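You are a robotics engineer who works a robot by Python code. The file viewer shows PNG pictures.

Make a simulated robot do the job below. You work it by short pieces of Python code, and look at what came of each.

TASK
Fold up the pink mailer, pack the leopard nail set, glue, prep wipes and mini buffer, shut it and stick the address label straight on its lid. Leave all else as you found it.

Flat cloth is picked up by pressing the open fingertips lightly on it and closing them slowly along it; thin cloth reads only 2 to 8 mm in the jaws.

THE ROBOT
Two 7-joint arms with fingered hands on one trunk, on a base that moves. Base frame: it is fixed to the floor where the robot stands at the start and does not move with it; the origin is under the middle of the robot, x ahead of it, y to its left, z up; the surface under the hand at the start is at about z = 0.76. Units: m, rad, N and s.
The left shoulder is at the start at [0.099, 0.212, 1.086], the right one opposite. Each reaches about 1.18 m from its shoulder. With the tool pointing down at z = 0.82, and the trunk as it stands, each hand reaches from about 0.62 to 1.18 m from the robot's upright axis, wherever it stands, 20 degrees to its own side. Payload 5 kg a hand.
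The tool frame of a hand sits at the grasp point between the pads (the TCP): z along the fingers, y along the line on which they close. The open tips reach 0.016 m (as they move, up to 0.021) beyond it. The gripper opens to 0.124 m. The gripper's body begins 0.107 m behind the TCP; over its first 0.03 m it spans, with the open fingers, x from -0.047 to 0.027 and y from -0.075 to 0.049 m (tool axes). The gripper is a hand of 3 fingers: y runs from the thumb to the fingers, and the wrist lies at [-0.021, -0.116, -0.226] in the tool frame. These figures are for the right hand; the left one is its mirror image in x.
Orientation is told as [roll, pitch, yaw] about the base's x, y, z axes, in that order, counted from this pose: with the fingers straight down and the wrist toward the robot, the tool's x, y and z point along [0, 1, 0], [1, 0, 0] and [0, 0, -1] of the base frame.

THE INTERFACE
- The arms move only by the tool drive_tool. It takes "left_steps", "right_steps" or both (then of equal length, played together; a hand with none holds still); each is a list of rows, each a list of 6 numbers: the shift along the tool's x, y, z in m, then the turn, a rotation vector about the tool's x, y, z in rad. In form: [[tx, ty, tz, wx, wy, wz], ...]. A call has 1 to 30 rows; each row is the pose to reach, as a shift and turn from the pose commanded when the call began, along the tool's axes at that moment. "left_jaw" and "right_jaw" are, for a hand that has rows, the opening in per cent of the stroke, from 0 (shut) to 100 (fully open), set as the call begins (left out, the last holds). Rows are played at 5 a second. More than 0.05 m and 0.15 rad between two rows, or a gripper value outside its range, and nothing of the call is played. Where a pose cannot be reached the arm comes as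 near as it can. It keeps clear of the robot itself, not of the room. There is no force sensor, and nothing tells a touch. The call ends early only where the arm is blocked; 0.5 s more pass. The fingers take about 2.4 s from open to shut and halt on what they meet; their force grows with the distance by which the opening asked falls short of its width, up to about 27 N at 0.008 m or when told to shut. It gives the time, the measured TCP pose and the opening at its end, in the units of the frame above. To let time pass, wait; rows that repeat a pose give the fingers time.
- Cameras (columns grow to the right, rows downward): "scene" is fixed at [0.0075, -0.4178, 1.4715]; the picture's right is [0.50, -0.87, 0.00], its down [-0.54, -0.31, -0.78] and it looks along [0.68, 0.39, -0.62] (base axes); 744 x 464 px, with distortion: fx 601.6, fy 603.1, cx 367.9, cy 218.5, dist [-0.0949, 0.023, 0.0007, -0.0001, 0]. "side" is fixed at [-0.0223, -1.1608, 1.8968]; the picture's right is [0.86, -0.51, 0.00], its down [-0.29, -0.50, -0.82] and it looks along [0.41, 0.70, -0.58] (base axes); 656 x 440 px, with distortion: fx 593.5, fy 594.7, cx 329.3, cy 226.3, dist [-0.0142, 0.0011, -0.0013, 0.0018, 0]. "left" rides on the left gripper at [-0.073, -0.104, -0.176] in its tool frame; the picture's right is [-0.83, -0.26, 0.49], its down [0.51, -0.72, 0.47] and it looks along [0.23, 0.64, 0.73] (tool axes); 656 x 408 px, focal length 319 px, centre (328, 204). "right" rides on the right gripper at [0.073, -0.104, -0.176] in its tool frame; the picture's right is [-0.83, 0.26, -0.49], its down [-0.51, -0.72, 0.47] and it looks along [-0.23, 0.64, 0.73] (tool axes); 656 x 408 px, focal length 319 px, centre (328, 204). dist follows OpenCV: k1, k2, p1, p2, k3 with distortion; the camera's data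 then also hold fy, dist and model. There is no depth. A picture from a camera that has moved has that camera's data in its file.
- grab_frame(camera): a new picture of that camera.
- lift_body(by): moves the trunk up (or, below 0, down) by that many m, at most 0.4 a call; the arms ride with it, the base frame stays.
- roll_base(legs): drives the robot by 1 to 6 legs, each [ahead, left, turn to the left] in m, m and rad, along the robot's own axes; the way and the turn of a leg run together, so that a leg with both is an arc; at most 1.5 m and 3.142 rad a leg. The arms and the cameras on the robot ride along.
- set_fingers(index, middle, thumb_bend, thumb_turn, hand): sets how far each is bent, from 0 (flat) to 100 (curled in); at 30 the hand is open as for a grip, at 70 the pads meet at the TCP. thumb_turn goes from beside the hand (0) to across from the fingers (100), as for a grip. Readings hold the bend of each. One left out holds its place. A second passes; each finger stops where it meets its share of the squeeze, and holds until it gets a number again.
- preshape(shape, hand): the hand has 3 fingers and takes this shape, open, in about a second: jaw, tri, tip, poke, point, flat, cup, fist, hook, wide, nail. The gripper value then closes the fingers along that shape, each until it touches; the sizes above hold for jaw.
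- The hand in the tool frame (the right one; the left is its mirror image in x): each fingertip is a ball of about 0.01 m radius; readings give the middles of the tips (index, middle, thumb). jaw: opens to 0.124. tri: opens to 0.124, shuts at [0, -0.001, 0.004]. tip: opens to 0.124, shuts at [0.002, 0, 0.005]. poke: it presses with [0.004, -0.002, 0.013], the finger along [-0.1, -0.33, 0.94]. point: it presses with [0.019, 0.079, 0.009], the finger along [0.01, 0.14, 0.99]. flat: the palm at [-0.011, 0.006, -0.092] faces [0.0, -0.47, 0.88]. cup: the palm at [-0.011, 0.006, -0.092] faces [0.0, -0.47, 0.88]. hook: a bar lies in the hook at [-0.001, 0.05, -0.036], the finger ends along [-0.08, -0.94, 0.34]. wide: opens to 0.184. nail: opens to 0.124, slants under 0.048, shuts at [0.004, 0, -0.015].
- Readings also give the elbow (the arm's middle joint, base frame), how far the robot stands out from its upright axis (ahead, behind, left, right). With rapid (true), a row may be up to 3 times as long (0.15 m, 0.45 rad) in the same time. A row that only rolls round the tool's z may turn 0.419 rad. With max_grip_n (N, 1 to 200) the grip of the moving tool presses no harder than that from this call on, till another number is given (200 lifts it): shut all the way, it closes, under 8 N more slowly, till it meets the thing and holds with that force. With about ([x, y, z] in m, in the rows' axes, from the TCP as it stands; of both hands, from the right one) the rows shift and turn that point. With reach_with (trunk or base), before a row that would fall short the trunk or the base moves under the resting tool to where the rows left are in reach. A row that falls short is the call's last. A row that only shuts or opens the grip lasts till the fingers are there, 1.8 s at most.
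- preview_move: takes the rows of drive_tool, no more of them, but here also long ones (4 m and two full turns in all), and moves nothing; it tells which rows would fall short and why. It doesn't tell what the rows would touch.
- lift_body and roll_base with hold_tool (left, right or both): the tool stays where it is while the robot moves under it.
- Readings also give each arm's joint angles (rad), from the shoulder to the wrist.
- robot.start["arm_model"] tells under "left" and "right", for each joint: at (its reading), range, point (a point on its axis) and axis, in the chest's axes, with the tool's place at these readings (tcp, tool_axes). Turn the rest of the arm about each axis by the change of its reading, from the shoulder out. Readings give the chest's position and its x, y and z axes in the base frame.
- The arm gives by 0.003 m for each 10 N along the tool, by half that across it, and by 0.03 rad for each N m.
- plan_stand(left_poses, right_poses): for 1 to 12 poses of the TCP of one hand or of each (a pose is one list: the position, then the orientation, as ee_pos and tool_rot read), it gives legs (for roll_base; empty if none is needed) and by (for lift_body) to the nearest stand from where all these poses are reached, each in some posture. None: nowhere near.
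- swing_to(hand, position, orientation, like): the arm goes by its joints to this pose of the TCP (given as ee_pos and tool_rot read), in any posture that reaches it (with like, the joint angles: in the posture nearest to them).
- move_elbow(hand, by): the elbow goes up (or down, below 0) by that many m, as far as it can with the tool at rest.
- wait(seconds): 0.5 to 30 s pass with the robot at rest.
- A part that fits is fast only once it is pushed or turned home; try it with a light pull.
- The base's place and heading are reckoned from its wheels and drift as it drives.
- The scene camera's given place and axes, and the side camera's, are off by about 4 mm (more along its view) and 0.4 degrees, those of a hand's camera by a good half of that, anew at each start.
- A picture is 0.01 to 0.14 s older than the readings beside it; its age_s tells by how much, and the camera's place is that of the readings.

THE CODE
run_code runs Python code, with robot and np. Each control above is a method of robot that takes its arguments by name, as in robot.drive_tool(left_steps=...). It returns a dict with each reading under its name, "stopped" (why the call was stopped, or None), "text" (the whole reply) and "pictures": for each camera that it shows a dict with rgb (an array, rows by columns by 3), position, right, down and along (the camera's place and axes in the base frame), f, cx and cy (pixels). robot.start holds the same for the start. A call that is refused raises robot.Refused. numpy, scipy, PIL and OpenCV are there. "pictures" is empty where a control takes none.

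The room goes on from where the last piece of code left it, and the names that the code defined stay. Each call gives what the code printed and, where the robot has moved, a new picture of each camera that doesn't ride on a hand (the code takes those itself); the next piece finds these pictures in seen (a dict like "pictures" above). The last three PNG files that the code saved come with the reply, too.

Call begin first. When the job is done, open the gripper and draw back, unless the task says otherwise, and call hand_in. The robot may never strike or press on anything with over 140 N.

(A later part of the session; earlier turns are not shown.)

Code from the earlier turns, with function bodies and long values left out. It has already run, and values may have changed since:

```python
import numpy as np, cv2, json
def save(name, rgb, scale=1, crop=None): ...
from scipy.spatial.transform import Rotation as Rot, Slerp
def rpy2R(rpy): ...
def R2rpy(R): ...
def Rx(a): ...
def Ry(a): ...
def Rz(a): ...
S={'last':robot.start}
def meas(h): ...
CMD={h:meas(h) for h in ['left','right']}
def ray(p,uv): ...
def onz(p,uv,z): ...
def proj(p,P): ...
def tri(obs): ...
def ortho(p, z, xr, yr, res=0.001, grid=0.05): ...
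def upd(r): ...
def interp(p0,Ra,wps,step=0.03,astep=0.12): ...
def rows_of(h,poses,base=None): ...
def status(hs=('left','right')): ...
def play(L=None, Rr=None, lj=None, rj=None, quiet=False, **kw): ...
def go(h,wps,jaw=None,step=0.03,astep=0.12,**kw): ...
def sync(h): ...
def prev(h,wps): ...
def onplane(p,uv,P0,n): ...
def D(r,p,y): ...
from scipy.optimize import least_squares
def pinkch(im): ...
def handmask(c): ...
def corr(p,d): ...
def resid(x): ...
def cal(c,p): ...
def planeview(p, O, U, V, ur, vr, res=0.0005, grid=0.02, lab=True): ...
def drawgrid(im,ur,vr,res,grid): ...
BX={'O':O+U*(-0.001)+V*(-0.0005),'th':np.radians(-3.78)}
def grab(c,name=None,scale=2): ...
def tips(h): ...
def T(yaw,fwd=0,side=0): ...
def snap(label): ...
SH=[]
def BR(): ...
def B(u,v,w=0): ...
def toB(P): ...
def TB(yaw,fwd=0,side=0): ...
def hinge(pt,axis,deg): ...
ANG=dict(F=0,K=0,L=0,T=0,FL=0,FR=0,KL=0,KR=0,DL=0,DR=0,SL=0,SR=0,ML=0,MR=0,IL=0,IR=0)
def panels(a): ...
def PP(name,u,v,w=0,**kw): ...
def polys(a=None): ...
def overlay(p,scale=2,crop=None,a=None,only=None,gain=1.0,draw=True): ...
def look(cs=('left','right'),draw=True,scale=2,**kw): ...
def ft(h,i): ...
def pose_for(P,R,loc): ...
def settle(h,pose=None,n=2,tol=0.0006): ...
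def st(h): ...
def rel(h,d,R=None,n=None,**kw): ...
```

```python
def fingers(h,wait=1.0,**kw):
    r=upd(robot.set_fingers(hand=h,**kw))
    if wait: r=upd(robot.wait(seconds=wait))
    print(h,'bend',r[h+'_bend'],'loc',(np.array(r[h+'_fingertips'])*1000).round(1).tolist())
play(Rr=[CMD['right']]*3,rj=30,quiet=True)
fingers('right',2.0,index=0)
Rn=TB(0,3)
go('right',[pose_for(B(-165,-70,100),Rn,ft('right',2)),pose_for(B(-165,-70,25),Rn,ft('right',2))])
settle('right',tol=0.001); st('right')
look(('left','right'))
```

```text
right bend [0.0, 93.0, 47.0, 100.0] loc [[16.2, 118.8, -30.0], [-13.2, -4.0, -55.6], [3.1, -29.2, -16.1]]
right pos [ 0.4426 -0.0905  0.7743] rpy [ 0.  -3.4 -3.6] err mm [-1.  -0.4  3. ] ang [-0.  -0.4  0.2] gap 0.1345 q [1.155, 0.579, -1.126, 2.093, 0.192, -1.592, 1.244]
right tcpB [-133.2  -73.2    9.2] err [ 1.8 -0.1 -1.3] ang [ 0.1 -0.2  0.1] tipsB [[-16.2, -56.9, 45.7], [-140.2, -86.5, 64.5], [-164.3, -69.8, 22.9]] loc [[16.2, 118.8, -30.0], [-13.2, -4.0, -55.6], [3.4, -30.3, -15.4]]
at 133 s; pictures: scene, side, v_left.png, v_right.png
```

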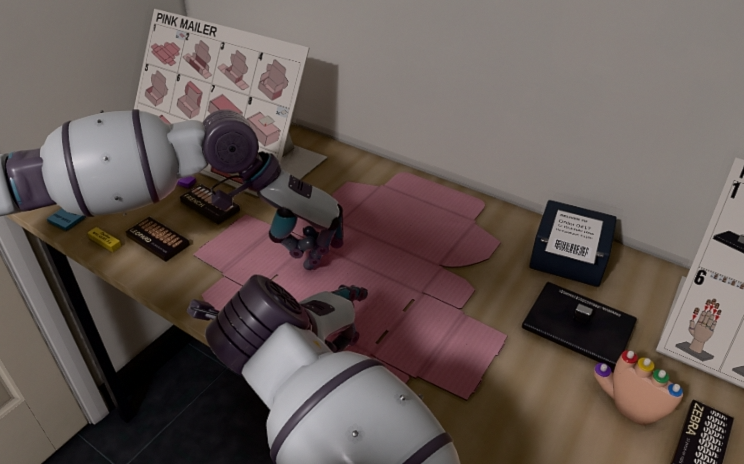

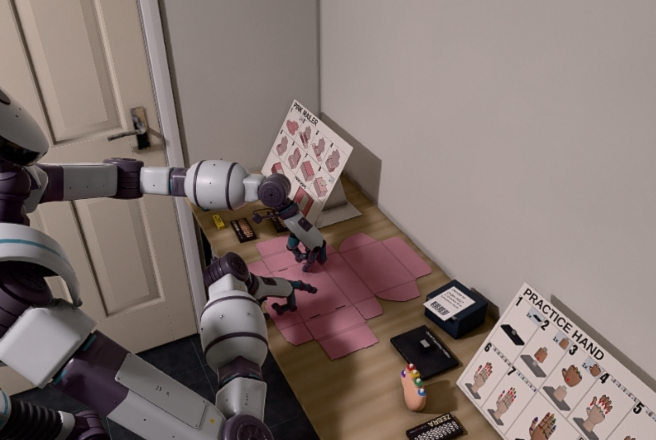

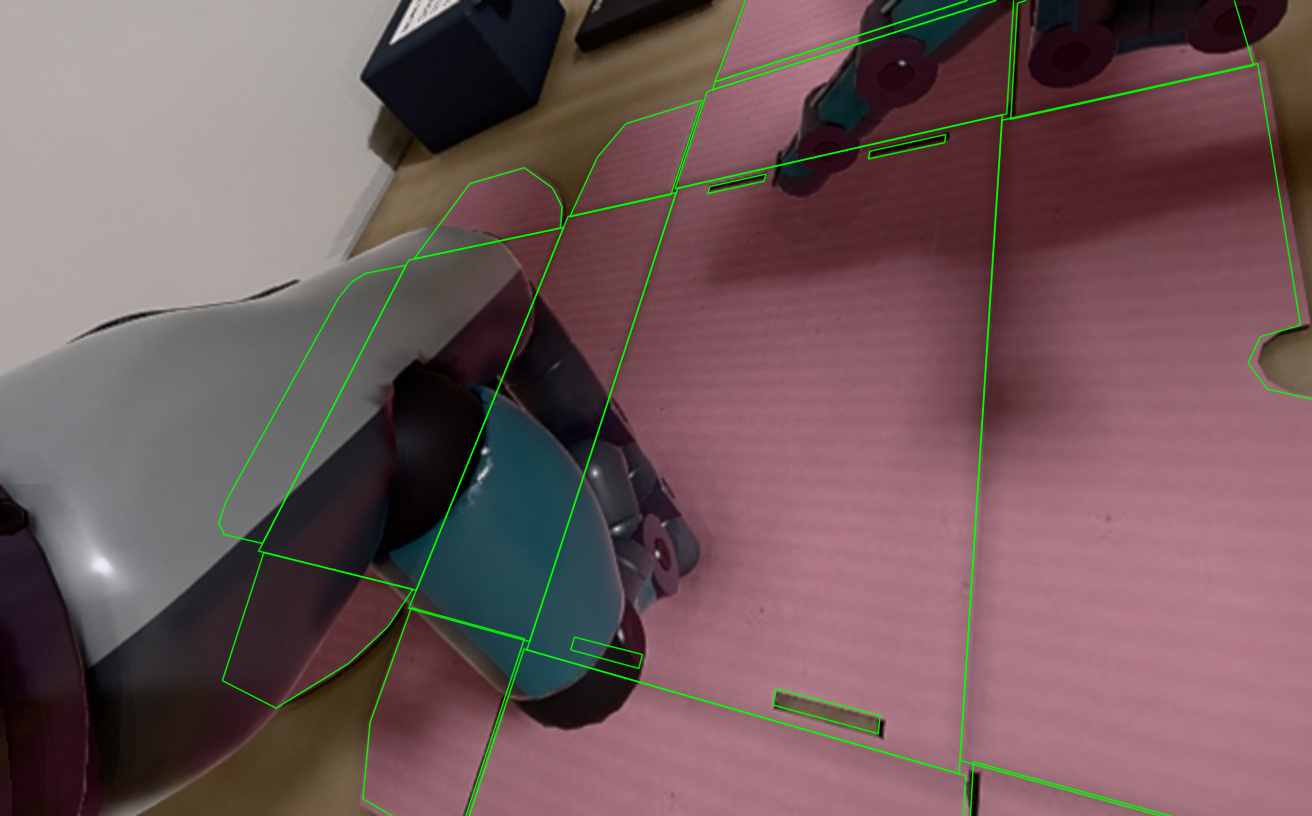

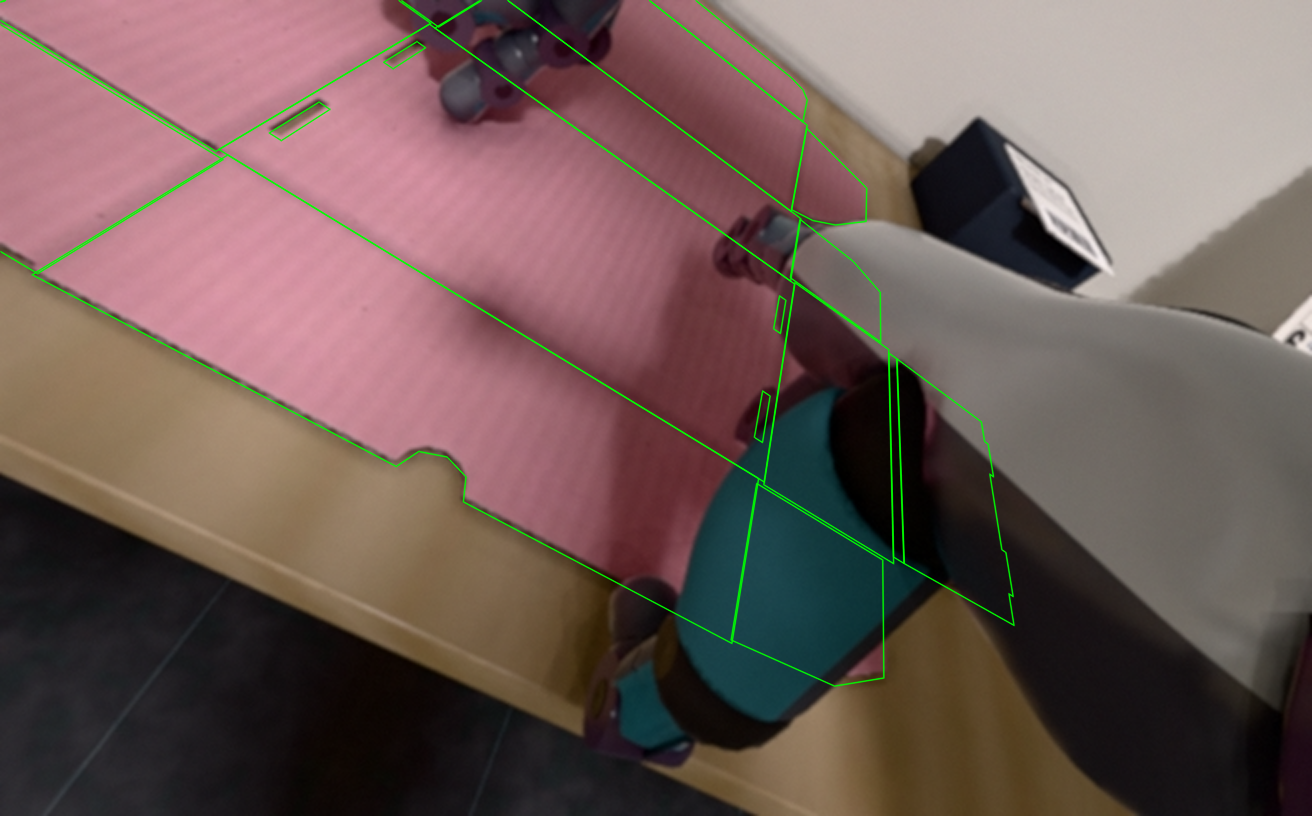

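```python
def s1(h,i):
    p,R=meas(h); print(h,'cmd tip',toB(CMD[h][0]+CMD[h][1]@ft(h,i)).round(1),'tip',toB(tips(h)[i]).round(1),'err',((p-CMD[h][0])@BR()*1000).round(1),'loc',(ft(h,i)*1000).round(1))
rel('right',(0,0,-7)); s1('right',2)
for i in range(6):
    rel('right',(0,0,-1.2)); s1('right',2)
```

```text
right cmd tip [-166.1  -69.7   17.2] tip [-164.4  -70.    16. ] err [ 1.7 -0.3 -1.2] loc [  3.4 -30.3 -15.4]
right cmd tip [-166.1  -69.7   16. ] tip [-162.7  -67.8   14. ] err [ 3.4  1.9 -2. ] loc [  3.4 -30.3 -15.4]
right cmd tip [-165.3  -70.4   15.5] tip [-163.1  -69.2   14.8] err [ 2.2  1.3 -0.7] loc [  2.7 -29.5 -16. ]
right cmd tip [-166.   -70.1   14.2] tip [-163.1  -69.8   12.6] err [ 2.9  0.4 -1.6] loc [  3.  -30.2 -16. ]
right cmd tip [-166.   -70.1   13. ] tip [-163.2  -69.8   12. ] err [ 2.8  0.4 -1. ] loc [  3.  -30.2 -16. ]
right cmd tip [-166.   -70.1   11.8] tip [-163.2  -68.4    9.3] err [ 2.8  1.8 -2.5] loc [  3.  -30.2 -16. ]
right cmd tip [-166.   -70.1   10.6] tip [-163.5  -68.2    9.1] err [ 2.5  2.  -1.5] loc [  3.  -30.2 -16. ]
at 137 s; pictures: scene, side
```

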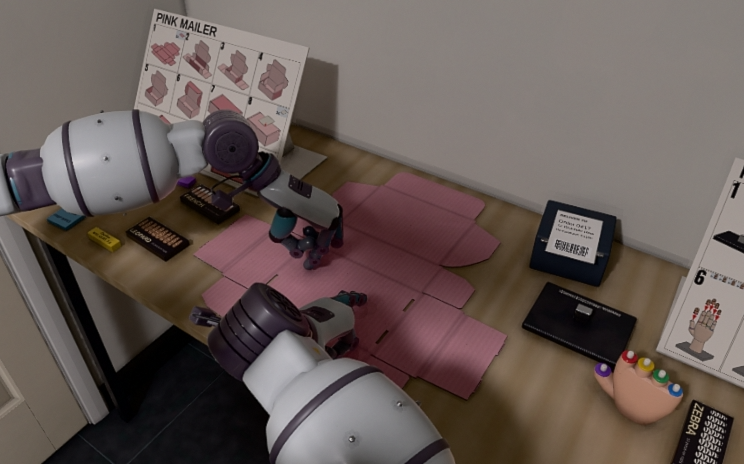

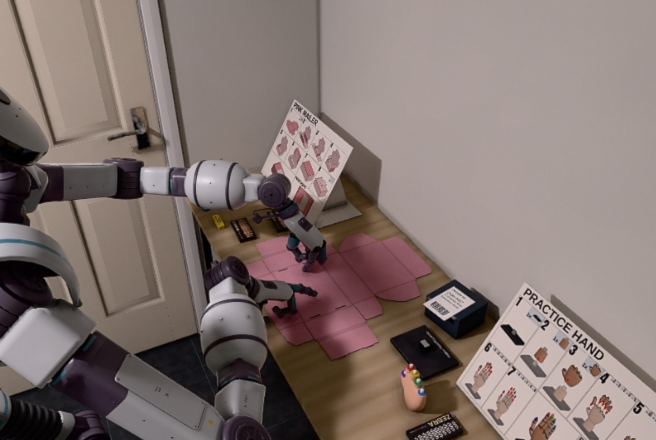

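```python
for i in range(4):
    rel('right',(0,0,-1.0)); s1('right',2)
s1('left',0)
p=grab('right',scale=0); save('z.png',p['rgb'],6,(250,250,400,400))
```

```text
right cmd tip [-164.8  -69.2   10.2] tip [-162.7  -67.9    9.9] err [ 2.1  1.3 -0.3] loc [  3.9 -29.  -16.5]
right cmd tip [-164.8  -69.2    9.2] tip [-162.7  -68.2    9.7] err [2.2 1.1 0.4] loc [  3.9 -29.  -16.5]
right cmd tip [-164.8  -69.2    8.2] tip [-163.   -68.7    8.4] err [1.8 0.5 0.1] loc [  3.9 -29.  -16.5]
right cmd tip [-164.8  -69.2    7.2] tip [-163.4  -68.6    8. ] err [1.4 0.7 0.7] loc [  3.9 -29.  -16.5]
left cmd tip [15.4 72.8 14.1] tip [15.5 73.3 14.8] err [0.  0.5 0.7] loc [-6.2 -7.8 -0.1]
at 139 s; pictures: scene, side, z.png
```

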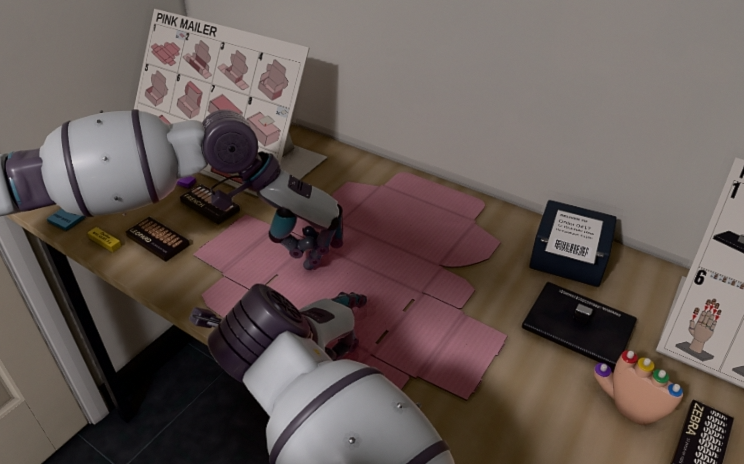

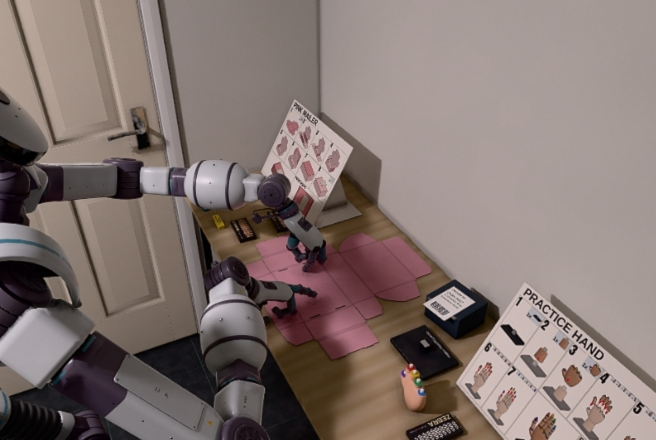

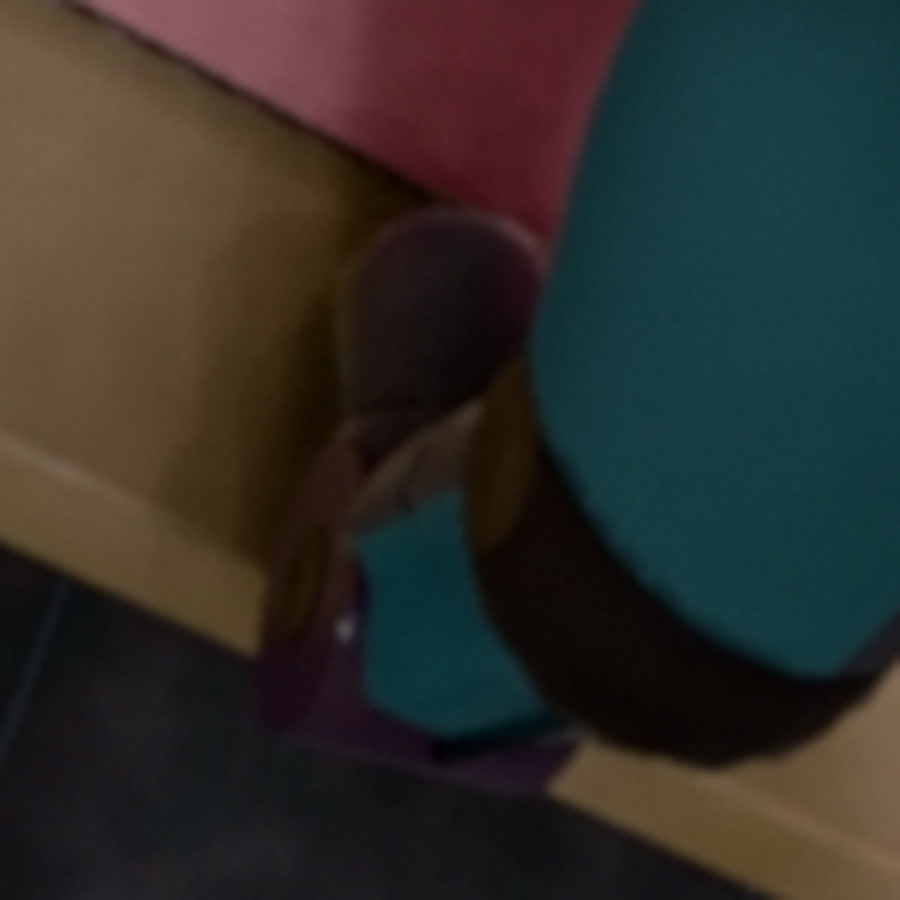

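```python
rel('left',(0,0,-1)); s1('left',0)
for i in range(4):
    rel('right',(3.6,0,0),step=0.0015); s1('right',2)
p=grab('right',scale=0); save('z.png',overlay(p,4,(150,180,420,400)))
```

```text
left cmd tip [15.2 74.1 13. ] tip [14.  73.6 13.9] err [-1.1 -0.5  0.8] loc [-5.7 -9.   0. ]
right cmd tip [-163.   -70.6    8.3] tip [-162.4  -68.9   10.3] err [0.5 1.9 1.8] loc [  2.5 -30.7 -17.7]
right cmd tip [-161.4  -70.8    7.5] tip [-161.2  -69.7    9.1] err [0.2 1.3 1.4] loc [  2.3 -32.8 -17. ]
right cmd tip [-157.8  -70.8    7.5] tip [-157.3  -68.9   11. ] err [0.4 2.  3.2] loc [  2.3 -32.8 -17. ]
right cmd tip [-154.9  -70.3    6.6] tip [-154.1  -67.3    9.3] err [0.7 3.1 2.5] loc [  2.8 -33.5 -16.1]
at 143 s; pictures: scene, side, z.png
```

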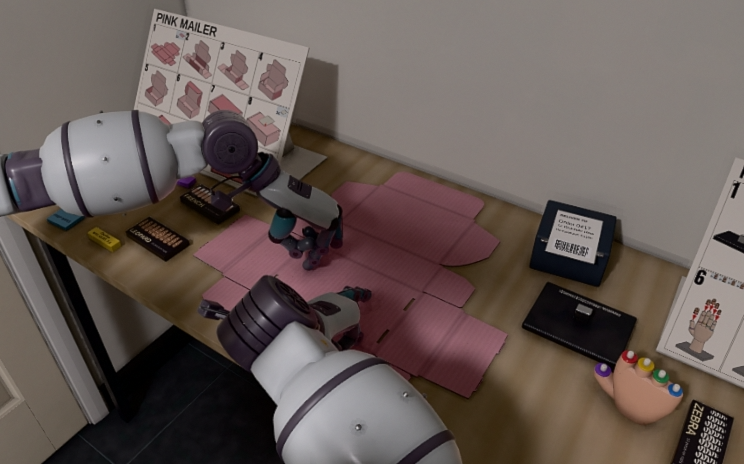

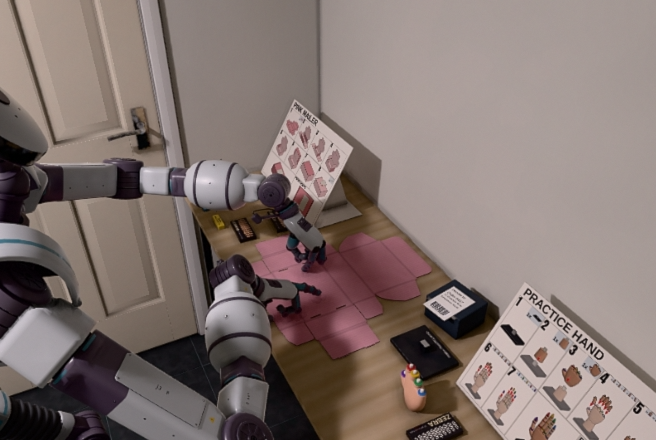

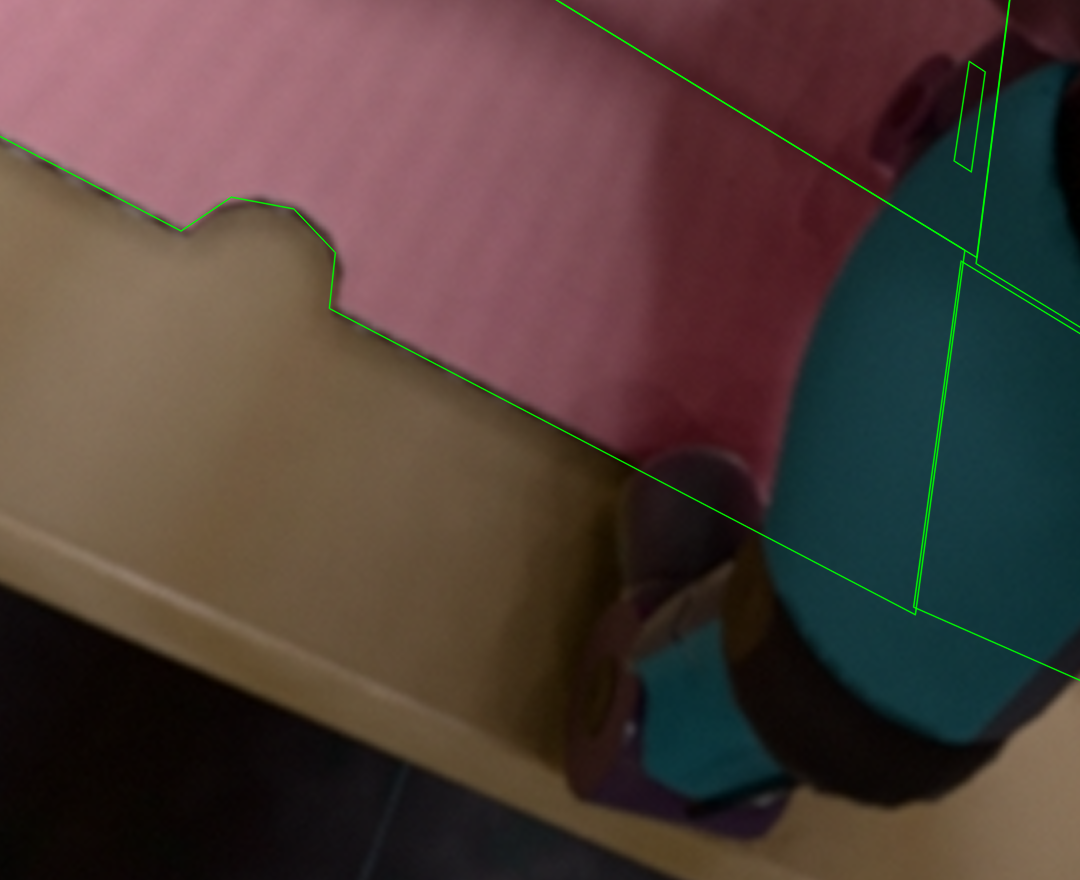

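```python
rel('right',(1,0,1.2),step=0.001); s1('right',2)
for i in range(2):
    rel('right',(2,0,0),step=0.001); s1('right',2)
p=grab('right',scale=0); save('z0.png',overlay(p,3,(50,100,420,400)))
p0,Rc=CMD['right']
def arcF(a,r=73): return BR()@np.array([r*(1-np.cos(np.radians(a))),0,r*np.sin(np.radians(a))])/1000
play(Rr=[(p0+arcF(a)+np.array([0,0,0.002]),Rc) for a in (1,3,6,9,12,15,18)],quiet=True); s1('right',2)
ANG['F']=18
look(('left','right'))
```

```text
right cmd tip [-152.4  -70.3    8.4] tip [-149.5  -68.7   10. ] err [2.8 1.7 1.5] loc [  2.8 -32.  -16.6]
right cmd tip [-150.4  -70.3    8.4] tip [-148.9  -70.9    9.9] err [ 1.5 -0.5  1.4] loc [  2.8 -32.  -16.6]
right cmd tip [-150.   -71.1    8.8] tip [-149.3  -70.8   11.3] err [0.7 0.3 2.4] loc [  2.  -33.6 -17.1]
right cmd tip [-141.8  -70.    33. ] tip [-138.8  -69.    31.3] err [ 3.   1.  -1.6] loc [  3.1 -29.  -16.5]
at 148 s; pictures: scene, side, z0.png, v_left.png, v_right.png
```

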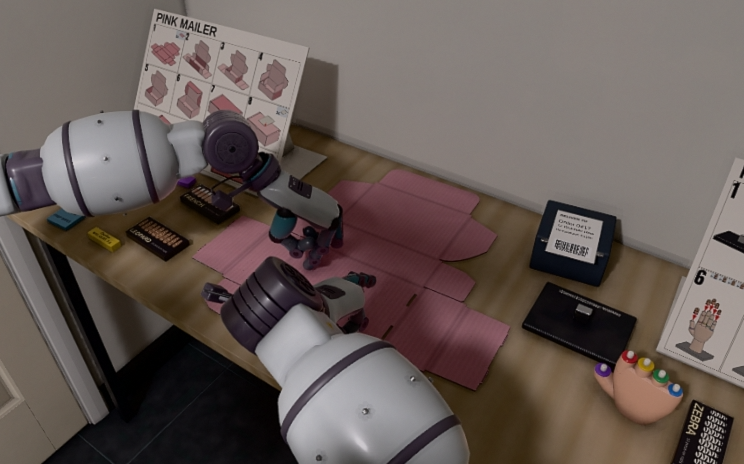

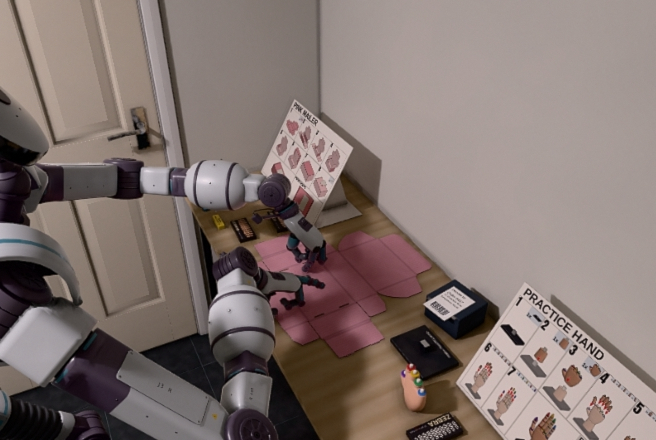

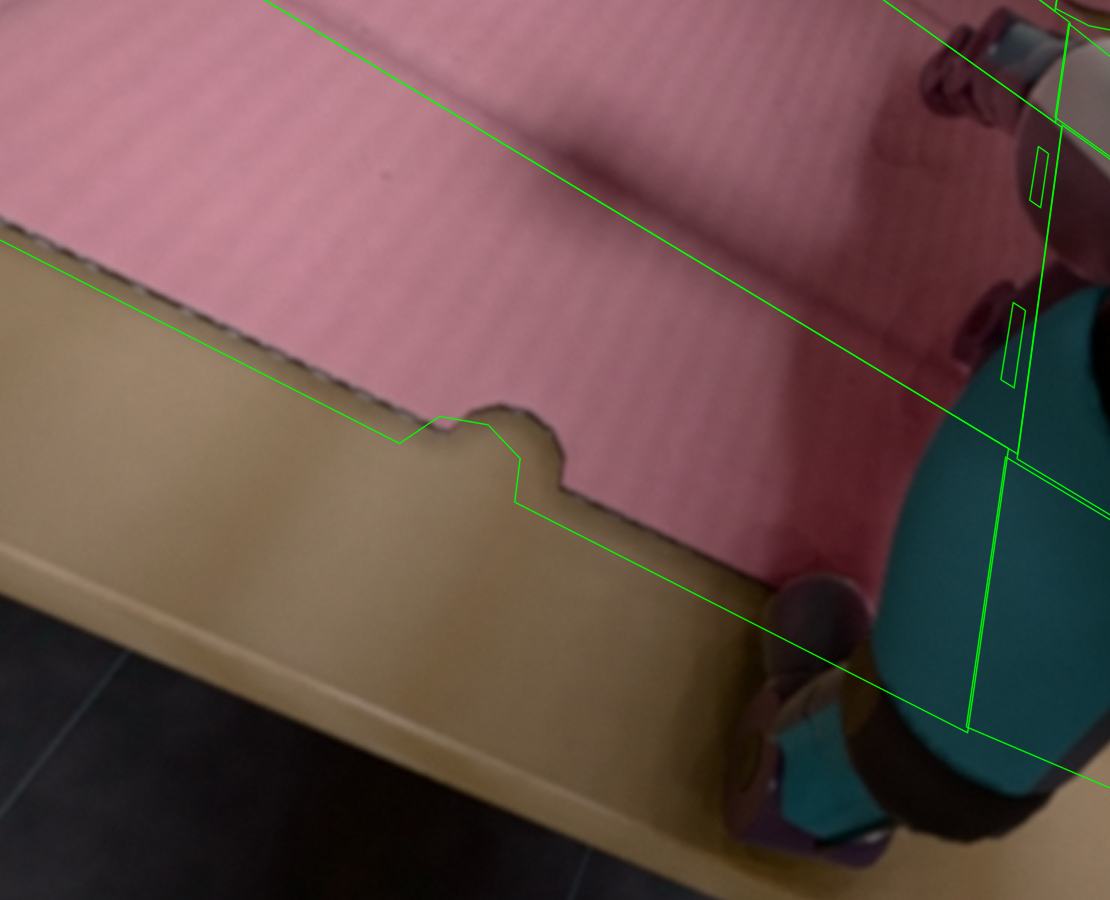

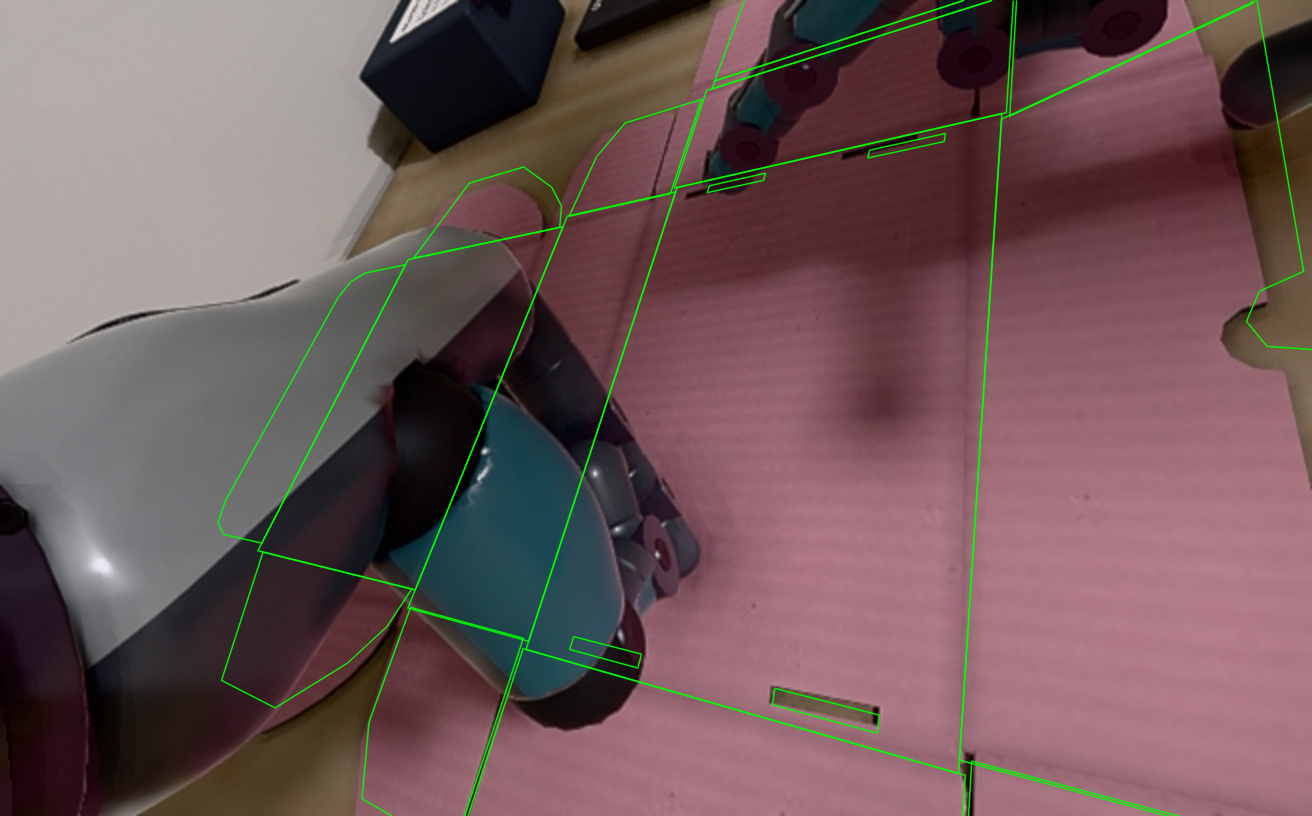

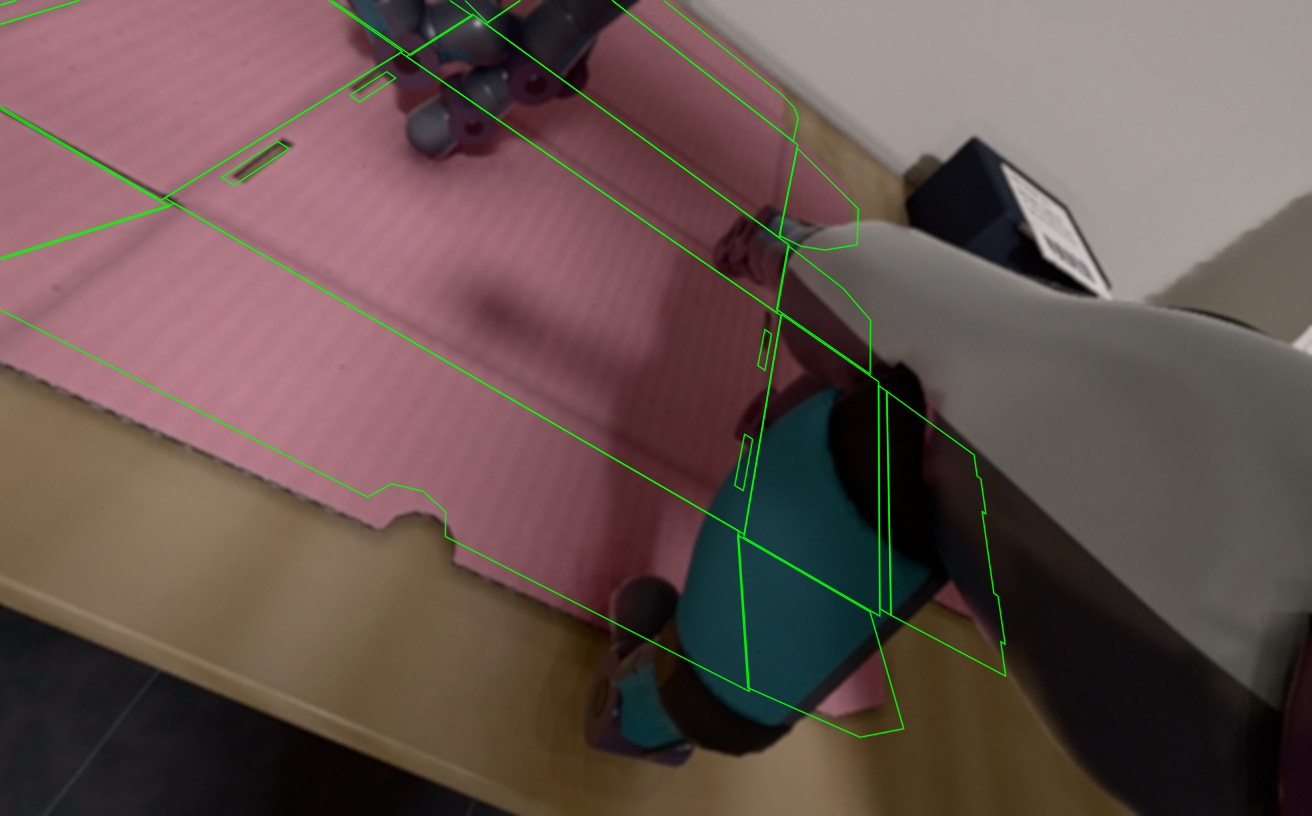

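```python
from scipy.ndimage import map_coordinates
def fit(pics,names=('x','y','th'),picks=(),rng=(16,8,4),auto=True,verbose=True,prior=None):
    def setp(v):
        for n,val in zip(names,v):
            if n=='x': BX['O'][0]=val/1000
            elif n=='y': BX['O'][1]=val/1000
            elif n=='z': BX['O'][2]=val/1000
            elif n=='th': BX['th']=np.radians(val)
            else: ANG[n]=float(val)
    def getp(): return np.array([BX['O'][0]*1000 if n=='x' else BX['O'][1]*1000 if n=='y' else BX['O'][2]*1000 if n=='z' else np.degrees(BX['th']) if n=='th' else ANG[n] for n in names],float)
    v0=getp(); v=v0.copy()
    for R_ in (rng if auto else (0,)):
        cons=[]; PL=polys()
        for p in (pics if auto else []):
            H,W=p['rgb'].shape[:2]; f=cv2.GaussianBlur(np.asarray(p['rgb']).astype(np.float32),(0,0),0.7)+2; s=f.sum(2)
            pk=(f[...,2]-f[...,1])/s; rg=(f[...,0]-f[...,1])/s
            mask=np.zeros((H*2,W*2),np.uint8); UV={}
            for k,Q in PL.items():
                if k.startswith('slot') or ((Q-p['position'])@p['along']<0.03).any(): continue
                UV[k]=proj(p,Q)
                if np.abs(UV[k]).max()>3000: UV.pop(k); continue
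                cv2.fillPoly(mask,[np.round((UV[k]*2+0.5)*8).astype(np.int32)],1,cv2.LINE_8,3)
            for k,uv in UV.items():
                Q=PL[k]
                for i in range(len(Q)):
                    j=(i+1)%len(Q); Ln=np.linalg.norm(Q[j]-Q[i])
                    if Ln<0.012: continue
                    d=uv[j]-uv[i]; nn=np.array([-d[1],d[0]])/(np.linalg.norm(d)+1e-9)
                    for t in (np.arange(int(Ln/0.008))+0.5)/int(Ln/0.008):
                        c=proj(p,Q[i]+(Q[j]-Q[i])*t)[0]
                        if not(R_+5<c[0]<W-R_-5 and R_+5<c[1]<H-R_-5): continue
                        a=mask[tuple(np.round((c+nn*4)*2).astype(int)[::-1])]; b=mask[tuple(np.round((c-nn*4)*2).astype(int)[::-1])]
                        if a==b: continue
                        n=nn if b else -nn
                        ts=np.arange(-R_-3,R_+3.01,0.5); xy=c[None]+ts[:,None]*n
                        q=map_coordinates(rg,[xy[:,1],xy[:,0]],order=1); q2=map_coordinates(pk,[xy[:,1],xy[:,0]],order=1); br=map_coordinates(s,[xy[:,1],xy[:,0]],order=1)
                        pink=(q>0.105)&(q2>-0.02); tab=((q2<-0.04)|((q<0.04)&(br>330)))
                        best=None
                        for m in range(6,len(ts)-6):
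                            if pink[m-6:m-3].all() and tab[m+4:m+7].all():
                                z=q+q2; mid=(z[m-6]+z[m+6])/2
                                if z[m]>=mid>z[m+1]:
                                    tt=ts[m]+0.5*(z[m]-mid)/(z[m]-z[m+1])
                                    if best is None or abs(tt)<abs(best): best=tt
                        if best is not None: cons.append((p,k,i,j,t,n,c+best*n))
        groups={}
        for cn in cons: groups.setdefault(id(cn[0]),[]).append(cn)
        def res(v):
            setp(v); PL=polys(); out=[]
            for g in groups.values():
                X=np.array([PL[k][i]+(PL[k][j]-PL[k][i])*t for _,k,i,j,t,_,_ in g])
                out+=list(((proj(g[0][0],X)-np.array([c[6] for c in g]))*np.array([c[5] for c in g])).sum(1))
            for p,k,uv,px in picks: out+=list(3*(proj(p,PP(k,*uv))[0]-np.array(px)))
            out+=list((v-v0)*0.02)
            return np.array(out)
        sol=least_squares(res,v,loss='cauchy' if auto and not picks else 'soft_l1',f_scale=max(1.0,R_/5),diff_step=None); v=sol.x; setp(v)
    if verbose:
        r_=res(v); cnt={}
        for c in cons: cnt[c[1]]=cnt.get(c[1],0)+1
        print('fit',dict(zip(names,v.round(1).tolist())),'n',cnt,'med',np.median(np.abs(r_[:-len(v)])).round(2) if len(r_)>len(v) else None, 'picks',(r_[len(cons):-len(v)]/3).round(1))
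ANG['F']=0
rel('right',(-20,0,60)); rel('left',(0,0,70))
upd(robot.preshape(shape='jaw',hand='left'))
pics=[grab(c,scale=0) for c in ('left','right','scene')]
fit(pics,rng=(25,12,6,3))
look(('left','right','scene'))
```

```text
fit {'x': 589.3, 'y': -27.0, 'th': -0.9} n {'F': 43, 'K': 2, 'KL': 26, 'DL': 44, 'FR': 14, 'KR': 28, 'DR': 40, 'SR': 4, 'IR': 48, 'L': 5, 'T': 45, 'FL': 3, 'IL': 23, 'SL': 1} med 0.73 picks []
at 151 s; pictures: scene, side, v_left.png, v_right.png, v_scene.png
```

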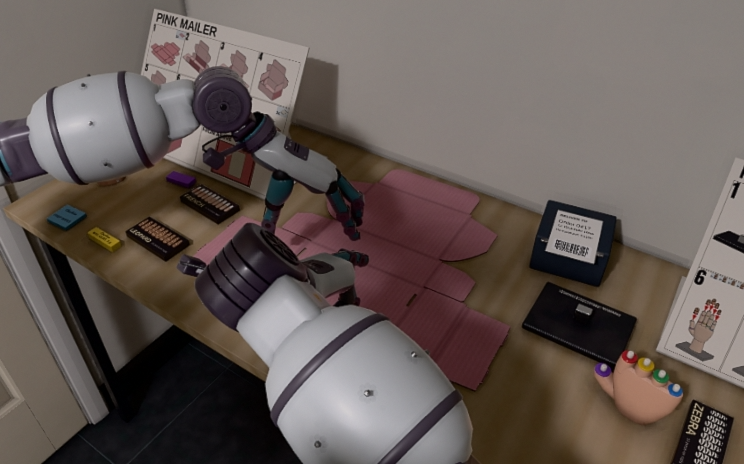

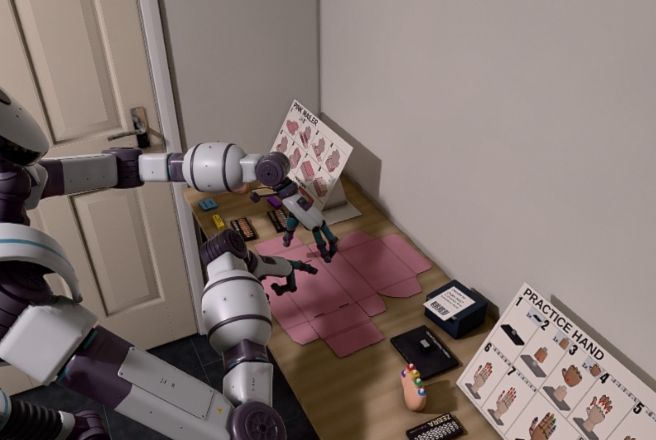

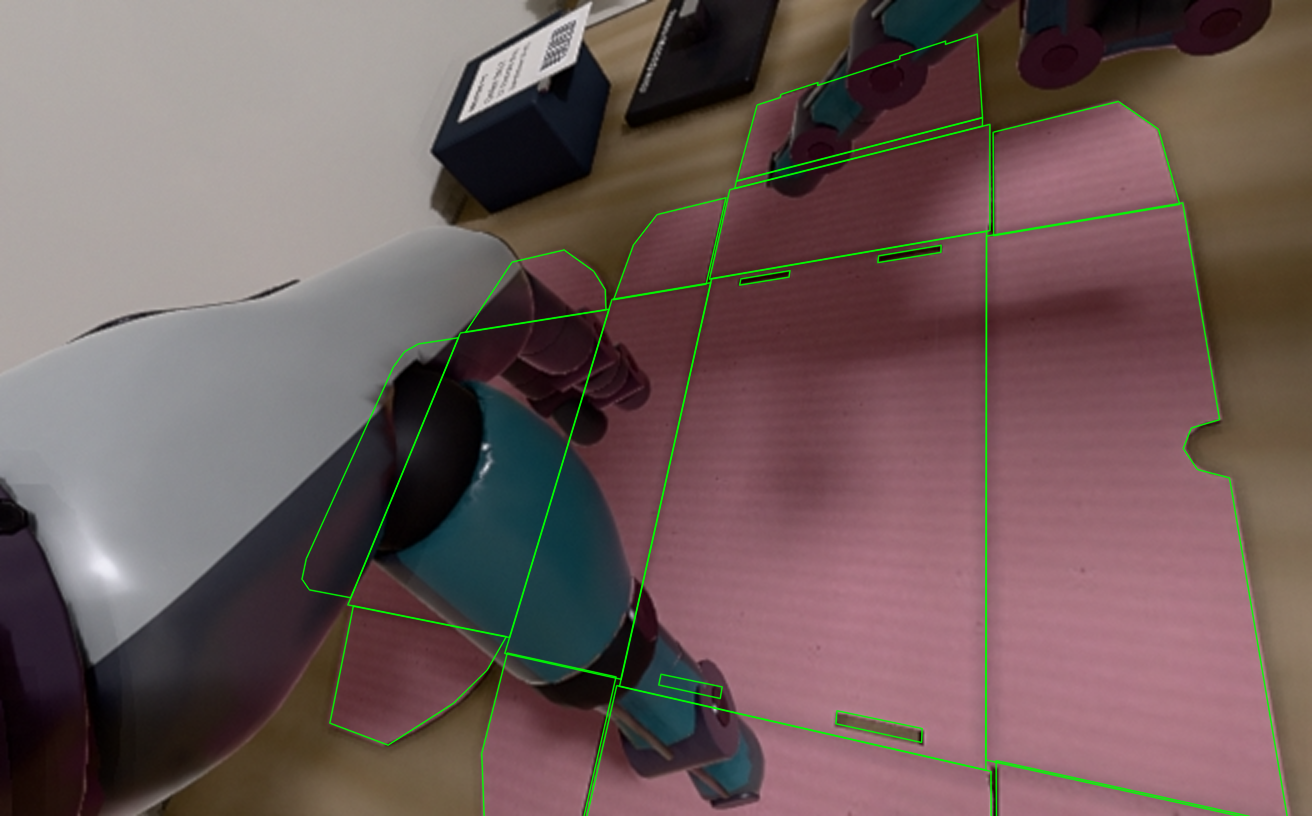

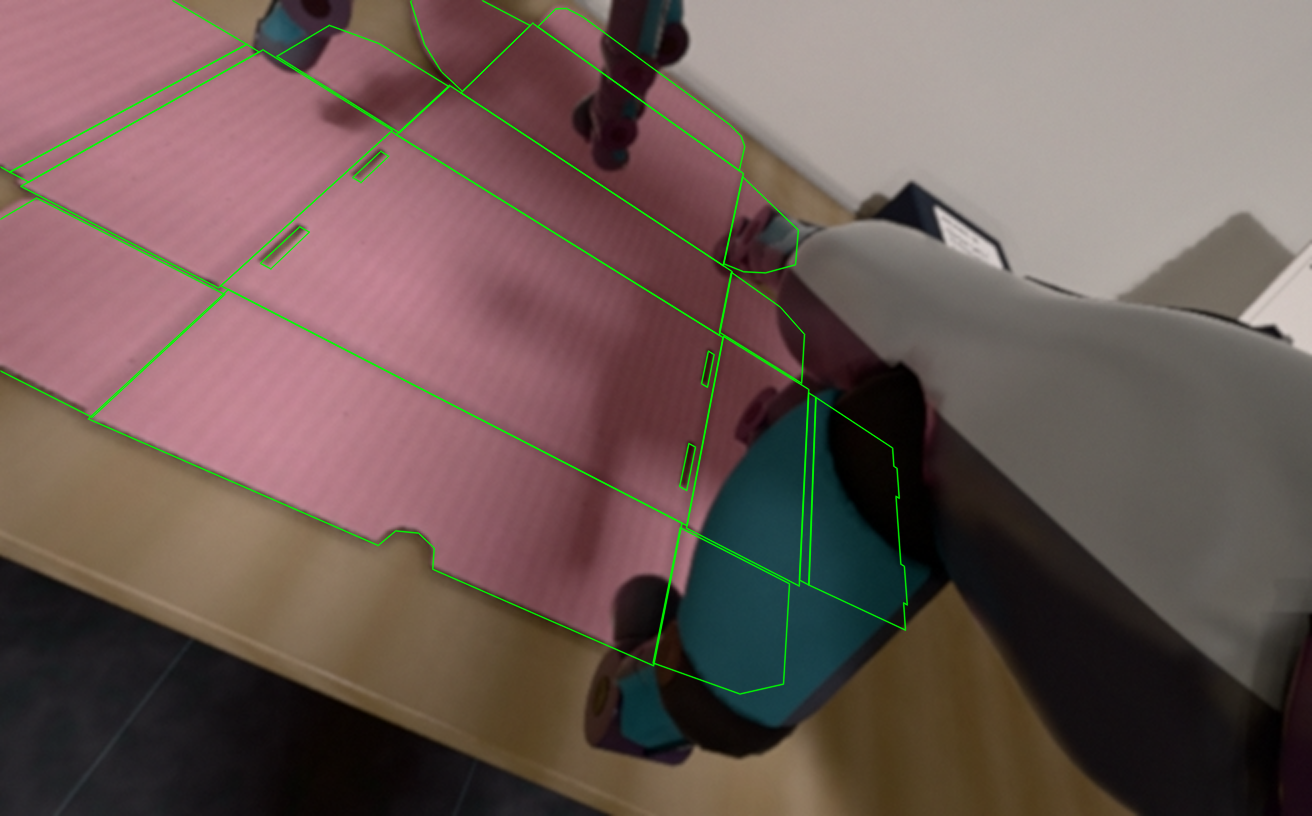

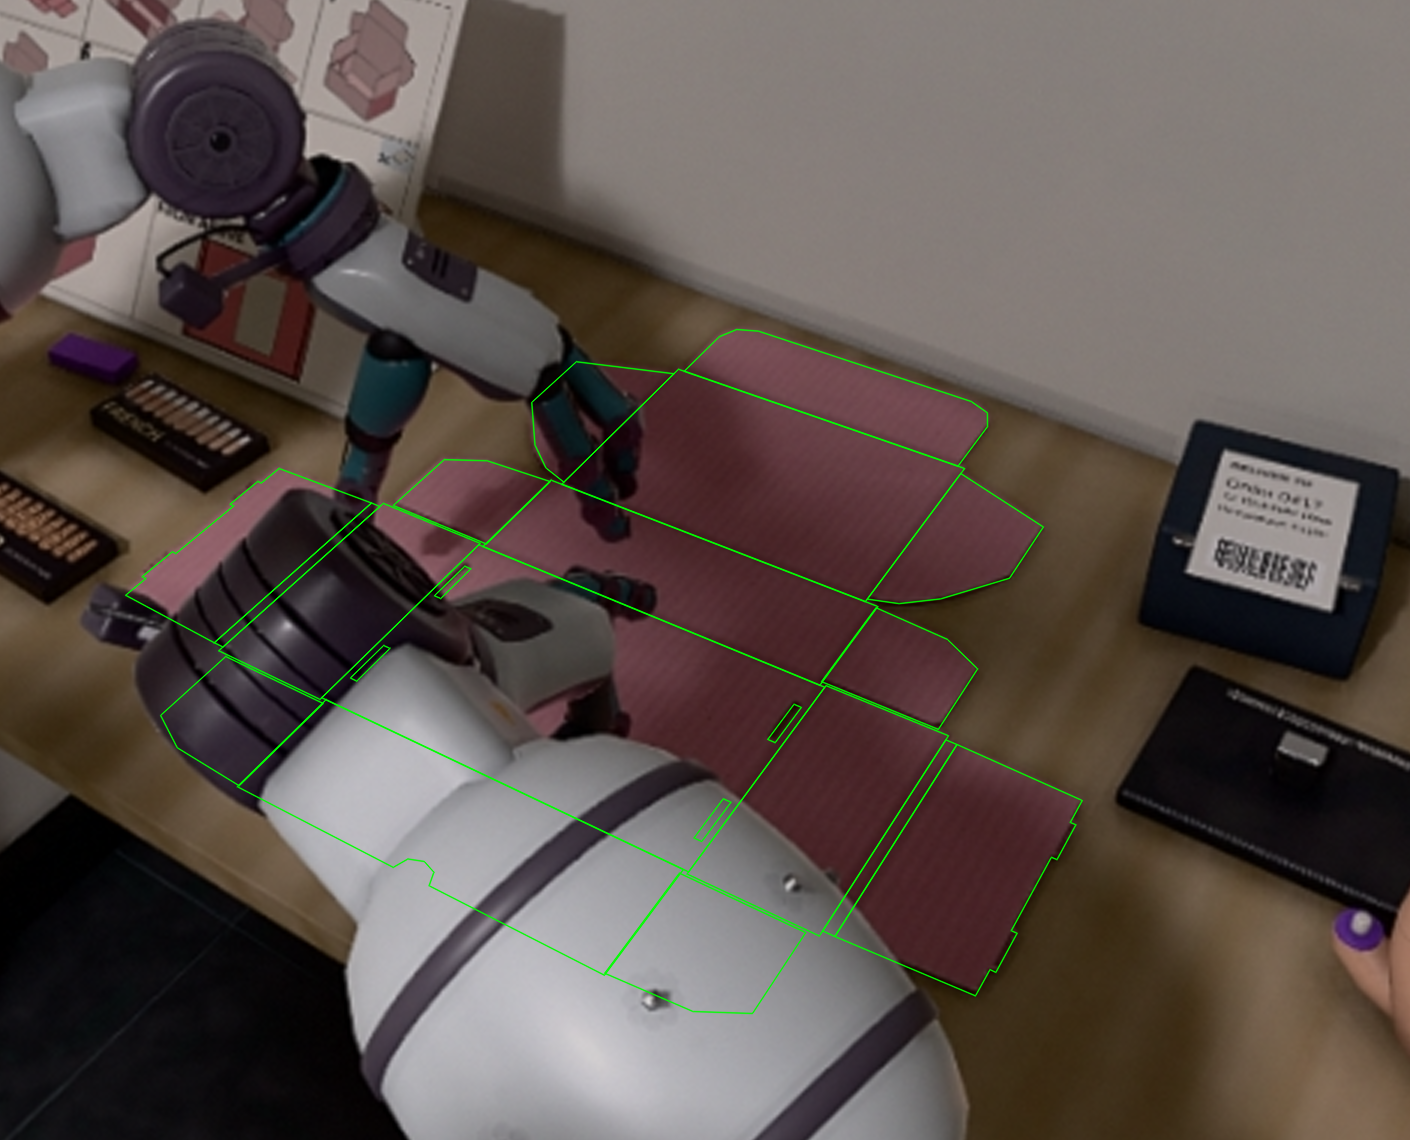

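```python
rel('right',(0,-20,0))
go('left',(B(35,45,40),TB(-75,0)),jaw=70); settle('left',tol=0.0015); st('left')
go('left',(B(35,45,20),TB(-75,0)),quiet=True)
for i in range(4):
    rel('left',(0,0,-1.6)); st('left')
```

```text
left pos [0.6264 0.0179 0.7989] rpy [ -0.3   0.1 -75.8] err mm [ 1.4  0.4 -1.9] ang [-0.   0.3  0.1] gap 0.0868 q [1.497, 0.557, -1.087, 1.33, 1.518, -1.122, -0.771]
left tcpB [36.1 44.2 39.4] err [ 1.1 -0.8 -0.6] ang [-0.1 -0.5 -0.2] tipsB [[40.9, -9.5, 34.2], [64.2, -4.6, 35.3], [22.1, 96.6, 35.0]] loc [[-9.1, 53.2, 5.3], [14.7, 54.4, 4.4], [-0.2, -54.2, 4.2]]
left tcpB [37.  45.5 18.8] err [2.  0.5 0.4] ang [-0.3 -0.4 -0.3] tipsB [[41.6, -8.3, 13.8], [65.0, -3.5, 14.8], [23.1, 97.8, 14.3]] loc [[-9.1, 53.2, 5.3], [14.7, 54.4, 4.4], [-0.2, -54.2, 4.2]]
left tcpB [35.3 45.3 18.7] err [0.3 0.3 1.9] ang [-0.3 -0.5 -0.1] tipsB [[40.2, -8.4, 13.7], [64.4, -1.8, 13.7], [21.2, 97.6, 14.1]] loc [[-9.1, 53.2, 5.3], [16.0, 53.0, 5.5], [-0.2, -54.2, 4.2]]
left tcpB [35.6 44.8 18.5] err [ 0.6 -0.2  3.3] ang [-0.3 -0.5 -0.1] tipsB [[40.5, -8.9, 13.5], [64.7, -2.3, 13.5], [21.1, 98.8, 13.9]] loc [[-9.1, 53.2, 5.3], [16.0, 53.0, 5.5], [-0.1, -55.9, 4.2]]
left tcpB [35.6 45.6 18.7] err [0.6 0.6 5.1] ang [-0.4 -0.7 -0.3] tipsB [[40.3, -8.2, 13.8], [64.0, -1.8, 14.7], [21.7, 98.4, 14.4]] loc [[-9.1, 53.2, 5.3], [15.5, 53.1, 4.6], [-0.1, -54.6, 3.8]]
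at 157 s; pictures: scene, side
```

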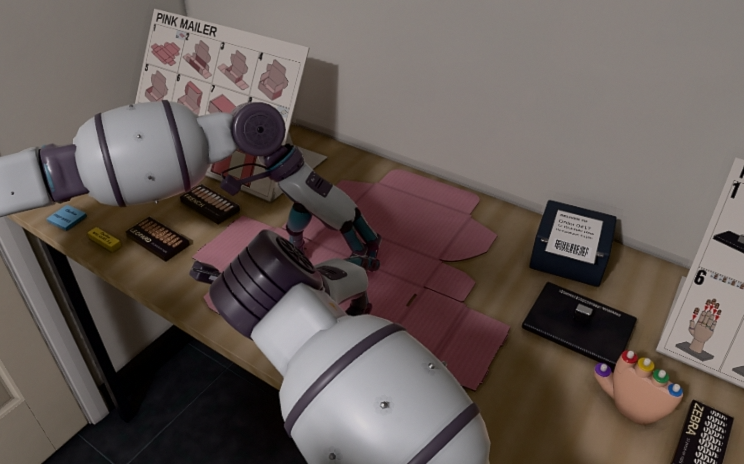

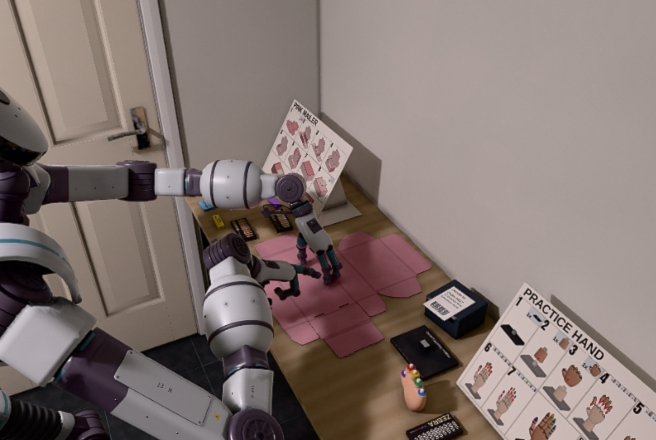

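```python
Rn=TB(0,0); TH=np.array([0.003,-0.029,-0.0165])
go('right',[pose_for(B(-163,-80,30),Rn,TH),pose_for(B(-163,-80,16),Rn,TH)],quiet=True); settle('right',tol=0.0012); s1('right',2)
for i in range(4):
    rel('right',(0,0,-1.8)); s1('right',2)
for i in range(4):
    rel('right',(3.5,0,0),step=0.0015); s1('right',2)
p=grab('left',scale=0); save('z0.png',overlay(p,5,(450,0,656,200)))
```

```text
right cmd tip [-162.8  -80.5   14.8] tip [-163.6  -79.    15.4] err [-0.8  1.7  0.6] loc [  2.5 -28.8 -15.3]
right cmd tip [-164.3  -80.    13.9] tip [-166.2  -79.3   14. ] err [-1.9  0.9  0.1] loc [  3.  -30.3 -16.2]
right cmd tip [-164.3  -80.    12.1] tip [-165.5  -78.    12.8] err [-1.1  2.2  0.7] loc [  3.  -30.3 -16.2]
right cmd tip [-164.3  -80.    10.3] tip [-166.4  -78.7   10.2] err [-2.1  1.5 -0.1] loc [  3.  -30.3 -16.2]
right cmd tip [-163.5  -79.4    9.2] tip [-164.   -79.1   10.1] err [-0.5  0.4  0.8] loc [  3.6 -29.5 -16.9]
right cmd tip [-160.9  -80.2    8.7] tip [-162.1  -80.5    9.9] err [-1.2 -0.2  1.1] loc [  2.8 -30.4 -16.4]
right cmd tip [-157.4  -80.2    8.7] tip [-158.8  -79.6   10. ] err [-1.4  0.8  1.2] loc [  2.8 -30.4 -16.4]
right cmd tip [-153.3  -80.1    9.1] tip [-154.2  -78.8   10.5] err [-0.9  1.5  1.3] loc [  2.9 -29.8 -16.8]
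right cmd tip [-152.8  -80.7    8.6] tip [-154.5  -79.    10. ] err [-1.7  1.9  1.3] loc [  2.3 -32.8 -16.3]
at 168 s; pictures: scene, side, z0.png
```

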